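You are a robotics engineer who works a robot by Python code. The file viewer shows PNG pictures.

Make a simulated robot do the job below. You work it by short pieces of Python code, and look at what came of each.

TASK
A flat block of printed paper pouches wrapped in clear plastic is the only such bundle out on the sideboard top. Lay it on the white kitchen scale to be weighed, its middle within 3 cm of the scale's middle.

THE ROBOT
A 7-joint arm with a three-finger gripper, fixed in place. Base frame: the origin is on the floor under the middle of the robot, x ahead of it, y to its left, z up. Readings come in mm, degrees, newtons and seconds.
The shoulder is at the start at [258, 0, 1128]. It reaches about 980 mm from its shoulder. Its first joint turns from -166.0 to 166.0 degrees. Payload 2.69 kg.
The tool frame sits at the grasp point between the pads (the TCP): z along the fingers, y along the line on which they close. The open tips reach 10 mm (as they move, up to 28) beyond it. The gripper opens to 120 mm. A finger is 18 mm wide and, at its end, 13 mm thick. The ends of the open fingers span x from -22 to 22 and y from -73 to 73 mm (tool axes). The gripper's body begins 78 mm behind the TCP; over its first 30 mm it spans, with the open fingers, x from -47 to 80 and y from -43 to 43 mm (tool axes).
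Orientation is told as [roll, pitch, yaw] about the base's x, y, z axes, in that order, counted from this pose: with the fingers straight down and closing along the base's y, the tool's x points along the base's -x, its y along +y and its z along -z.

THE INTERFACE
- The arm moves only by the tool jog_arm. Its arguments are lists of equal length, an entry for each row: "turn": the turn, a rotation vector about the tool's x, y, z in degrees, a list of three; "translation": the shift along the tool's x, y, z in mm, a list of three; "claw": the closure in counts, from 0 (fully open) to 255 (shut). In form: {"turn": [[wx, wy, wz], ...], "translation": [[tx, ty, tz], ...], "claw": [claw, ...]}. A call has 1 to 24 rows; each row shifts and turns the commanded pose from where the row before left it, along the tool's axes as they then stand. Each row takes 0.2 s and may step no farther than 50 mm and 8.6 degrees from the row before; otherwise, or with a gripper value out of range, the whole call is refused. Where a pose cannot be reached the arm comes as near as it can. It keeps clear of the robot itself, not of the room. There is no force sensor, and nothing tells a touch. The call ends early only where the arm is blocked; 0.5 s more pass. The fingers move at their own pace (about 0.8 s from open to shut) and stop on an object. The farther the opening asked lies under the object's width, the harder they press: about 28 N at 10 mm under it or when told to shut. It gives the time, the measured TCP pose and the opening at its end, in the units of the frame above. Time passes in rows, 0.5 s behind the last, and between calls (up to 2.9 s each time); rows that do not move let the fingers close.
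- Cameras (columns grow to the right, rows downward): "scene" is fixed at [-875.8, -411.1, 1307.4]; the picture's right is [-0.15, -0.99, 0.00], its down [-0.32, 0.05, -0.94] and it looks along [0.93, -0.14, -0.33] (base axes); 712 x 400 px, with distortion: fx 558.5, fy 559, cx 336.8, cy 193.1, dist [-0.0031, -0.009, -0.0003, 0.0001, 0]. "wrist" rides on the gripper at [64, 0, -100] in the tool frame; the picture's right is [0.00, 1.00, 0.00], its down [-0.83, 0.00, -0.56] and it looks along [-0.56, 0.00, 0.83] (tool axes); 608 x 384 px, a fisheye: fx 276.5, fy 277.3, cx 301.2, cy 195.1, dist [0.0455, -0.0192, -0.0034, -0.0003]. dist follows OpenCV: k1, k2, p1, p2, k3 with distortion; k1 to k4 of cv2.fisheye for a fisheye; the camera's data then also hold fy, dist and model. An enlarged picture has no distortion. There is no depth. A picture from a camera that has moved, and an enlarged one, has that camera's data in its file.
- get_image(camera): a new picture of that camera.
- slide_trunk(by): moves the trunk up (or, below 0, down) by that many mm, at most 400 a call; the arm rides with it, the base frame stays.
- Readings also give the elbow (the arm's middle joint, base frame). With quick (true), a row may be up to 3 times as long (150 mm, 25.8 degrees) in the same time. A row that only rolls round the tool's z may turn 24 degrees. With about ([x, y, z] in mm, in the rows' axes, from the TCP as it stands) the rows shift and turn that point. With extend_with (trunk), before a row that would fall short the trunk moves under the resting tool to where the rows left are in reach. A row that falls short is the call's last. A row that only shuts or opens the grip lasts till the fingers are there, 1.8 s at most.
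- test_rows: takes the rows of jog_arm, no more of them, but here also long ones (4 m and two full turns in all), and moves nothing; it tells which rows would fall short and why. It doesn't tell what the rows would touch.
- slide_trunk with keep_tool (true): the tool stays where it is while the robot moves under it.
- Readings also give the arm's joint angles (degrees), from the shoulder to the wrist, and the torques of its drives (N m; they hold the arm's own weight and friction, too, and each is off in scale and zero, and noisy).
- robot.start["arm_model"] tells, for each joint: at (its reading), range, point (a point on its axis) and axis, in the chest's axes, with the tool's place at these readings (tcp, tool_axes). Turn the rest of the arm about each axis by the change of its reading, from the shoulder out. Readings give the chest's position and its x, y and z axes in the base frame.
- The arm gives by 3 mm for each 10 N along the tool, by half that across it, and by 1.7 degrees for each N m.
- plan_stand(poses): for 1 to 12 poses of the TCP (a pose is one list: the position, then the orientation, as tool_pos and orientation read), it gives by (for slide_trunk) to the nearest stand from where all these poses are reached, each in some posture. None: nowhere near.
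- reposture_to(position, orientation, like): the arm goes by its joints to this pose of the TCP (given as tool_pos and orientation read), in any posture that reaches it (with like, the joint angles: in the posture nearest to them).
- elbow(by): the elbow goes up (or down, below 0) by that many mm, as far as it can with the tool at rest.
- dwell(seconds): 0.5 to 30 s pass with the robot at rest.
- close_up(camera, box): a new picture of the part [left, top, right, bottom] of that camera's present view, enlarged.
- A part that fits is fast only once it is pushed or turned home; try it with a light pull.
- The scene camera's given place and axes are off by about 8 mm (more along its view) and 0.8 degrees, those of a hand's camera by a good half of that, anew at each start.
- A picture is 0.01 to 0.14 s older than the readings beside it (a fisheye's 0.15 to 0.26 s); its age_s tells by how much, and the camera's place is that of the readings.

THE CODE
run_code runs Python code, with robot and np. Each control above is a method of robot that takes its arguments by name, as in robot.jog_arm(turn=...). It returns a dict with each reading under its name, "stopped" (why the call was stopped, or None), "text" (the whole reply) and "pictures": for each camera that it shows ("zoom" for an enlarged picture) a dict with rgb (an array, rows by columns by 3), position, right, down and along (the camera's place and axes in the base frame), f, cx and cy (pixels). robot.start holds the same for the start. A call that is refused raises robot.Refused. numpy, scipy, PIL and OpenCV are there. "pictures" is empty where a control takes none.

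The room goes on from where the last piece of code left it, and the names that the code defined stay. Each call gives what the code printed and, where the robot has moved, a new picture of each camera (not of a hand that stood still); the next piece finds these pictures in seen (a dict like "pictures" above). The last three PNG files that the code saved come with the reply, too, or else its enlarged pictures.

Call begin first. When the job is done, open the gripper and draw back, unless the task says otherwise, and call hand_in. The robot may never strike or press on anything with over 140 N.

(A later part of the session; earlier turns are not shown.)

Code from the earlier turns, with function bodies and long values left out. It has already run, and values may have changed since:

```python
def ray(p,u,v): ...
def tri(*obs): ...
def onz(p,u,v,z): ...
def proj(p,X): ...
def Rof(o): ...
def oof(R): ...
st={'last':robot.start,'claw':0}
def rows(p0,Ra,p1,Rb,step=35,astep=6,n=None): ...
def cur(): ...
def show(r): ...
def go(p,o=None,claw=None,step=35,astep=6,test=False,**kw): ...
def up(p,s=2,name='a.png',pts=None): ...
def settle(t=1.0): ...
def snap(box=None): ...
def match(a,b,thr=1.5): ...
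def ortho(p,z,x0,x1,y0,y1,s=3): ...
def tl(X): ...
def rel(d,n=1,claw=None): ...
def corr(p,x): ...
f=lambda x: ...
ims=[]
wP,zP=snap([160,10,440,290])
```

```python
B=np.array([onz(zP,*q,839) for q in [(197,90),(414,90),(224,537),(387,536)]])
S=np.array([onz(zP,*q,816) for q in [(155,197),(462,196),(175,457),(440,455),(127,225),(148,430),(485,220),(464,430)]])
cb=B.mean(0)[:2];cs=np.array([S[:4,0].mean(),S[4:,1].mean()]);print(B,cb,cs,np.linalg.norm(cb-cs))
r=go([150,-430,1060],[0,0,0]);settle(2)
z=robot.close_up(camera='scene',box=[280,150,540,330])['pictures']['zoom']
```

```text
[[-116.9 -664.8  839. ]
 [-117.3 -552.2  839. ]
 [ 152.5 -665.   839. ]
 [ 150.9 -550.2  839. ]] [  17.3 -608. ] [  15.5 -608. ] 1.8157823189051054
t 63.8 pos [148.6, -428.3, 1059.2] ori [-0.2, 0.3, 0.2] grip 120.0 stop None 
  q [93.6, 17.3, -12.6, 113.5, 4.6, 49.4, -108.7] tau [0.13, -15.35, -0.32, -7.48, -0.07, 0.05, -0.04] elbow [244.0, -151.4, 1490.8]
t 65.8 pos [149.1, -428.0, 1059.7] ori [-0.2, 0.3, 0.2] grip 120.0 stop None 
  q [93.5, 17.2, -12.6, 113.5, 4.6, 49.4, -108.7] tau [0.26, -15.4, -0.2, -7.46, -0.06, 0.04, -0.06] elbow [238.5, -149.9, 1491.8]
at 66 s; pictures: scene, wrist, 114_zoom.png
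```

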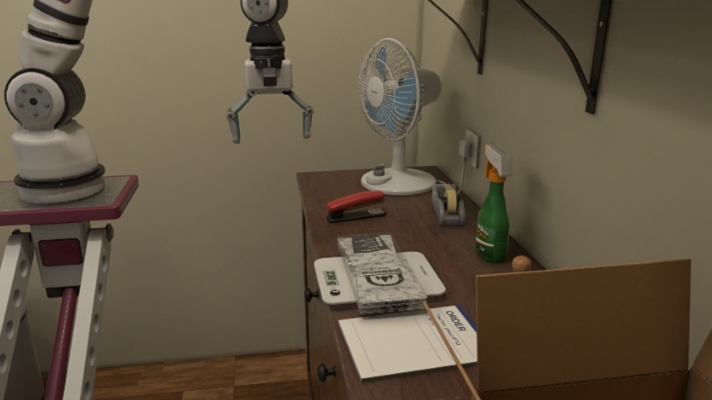

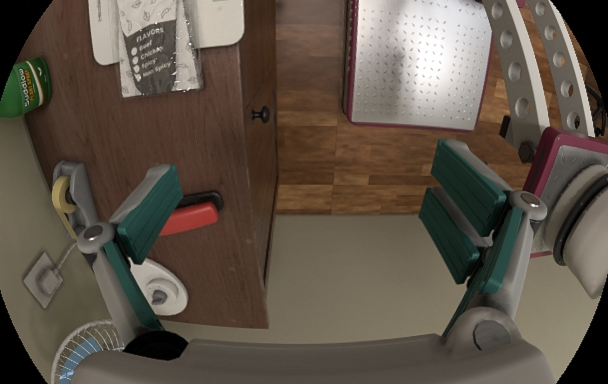

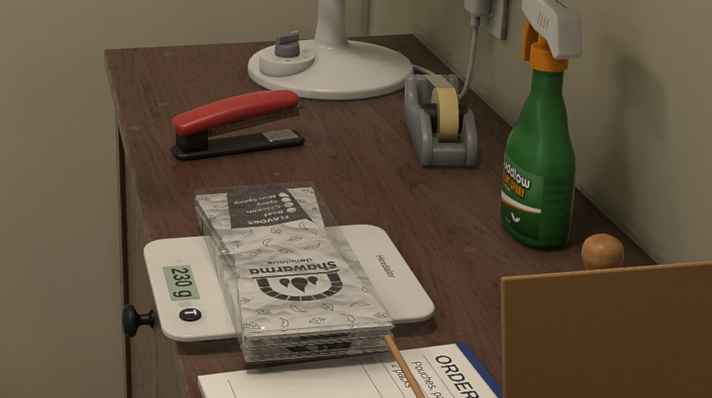

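Request:
hand_in()

```text
Handed in.
```

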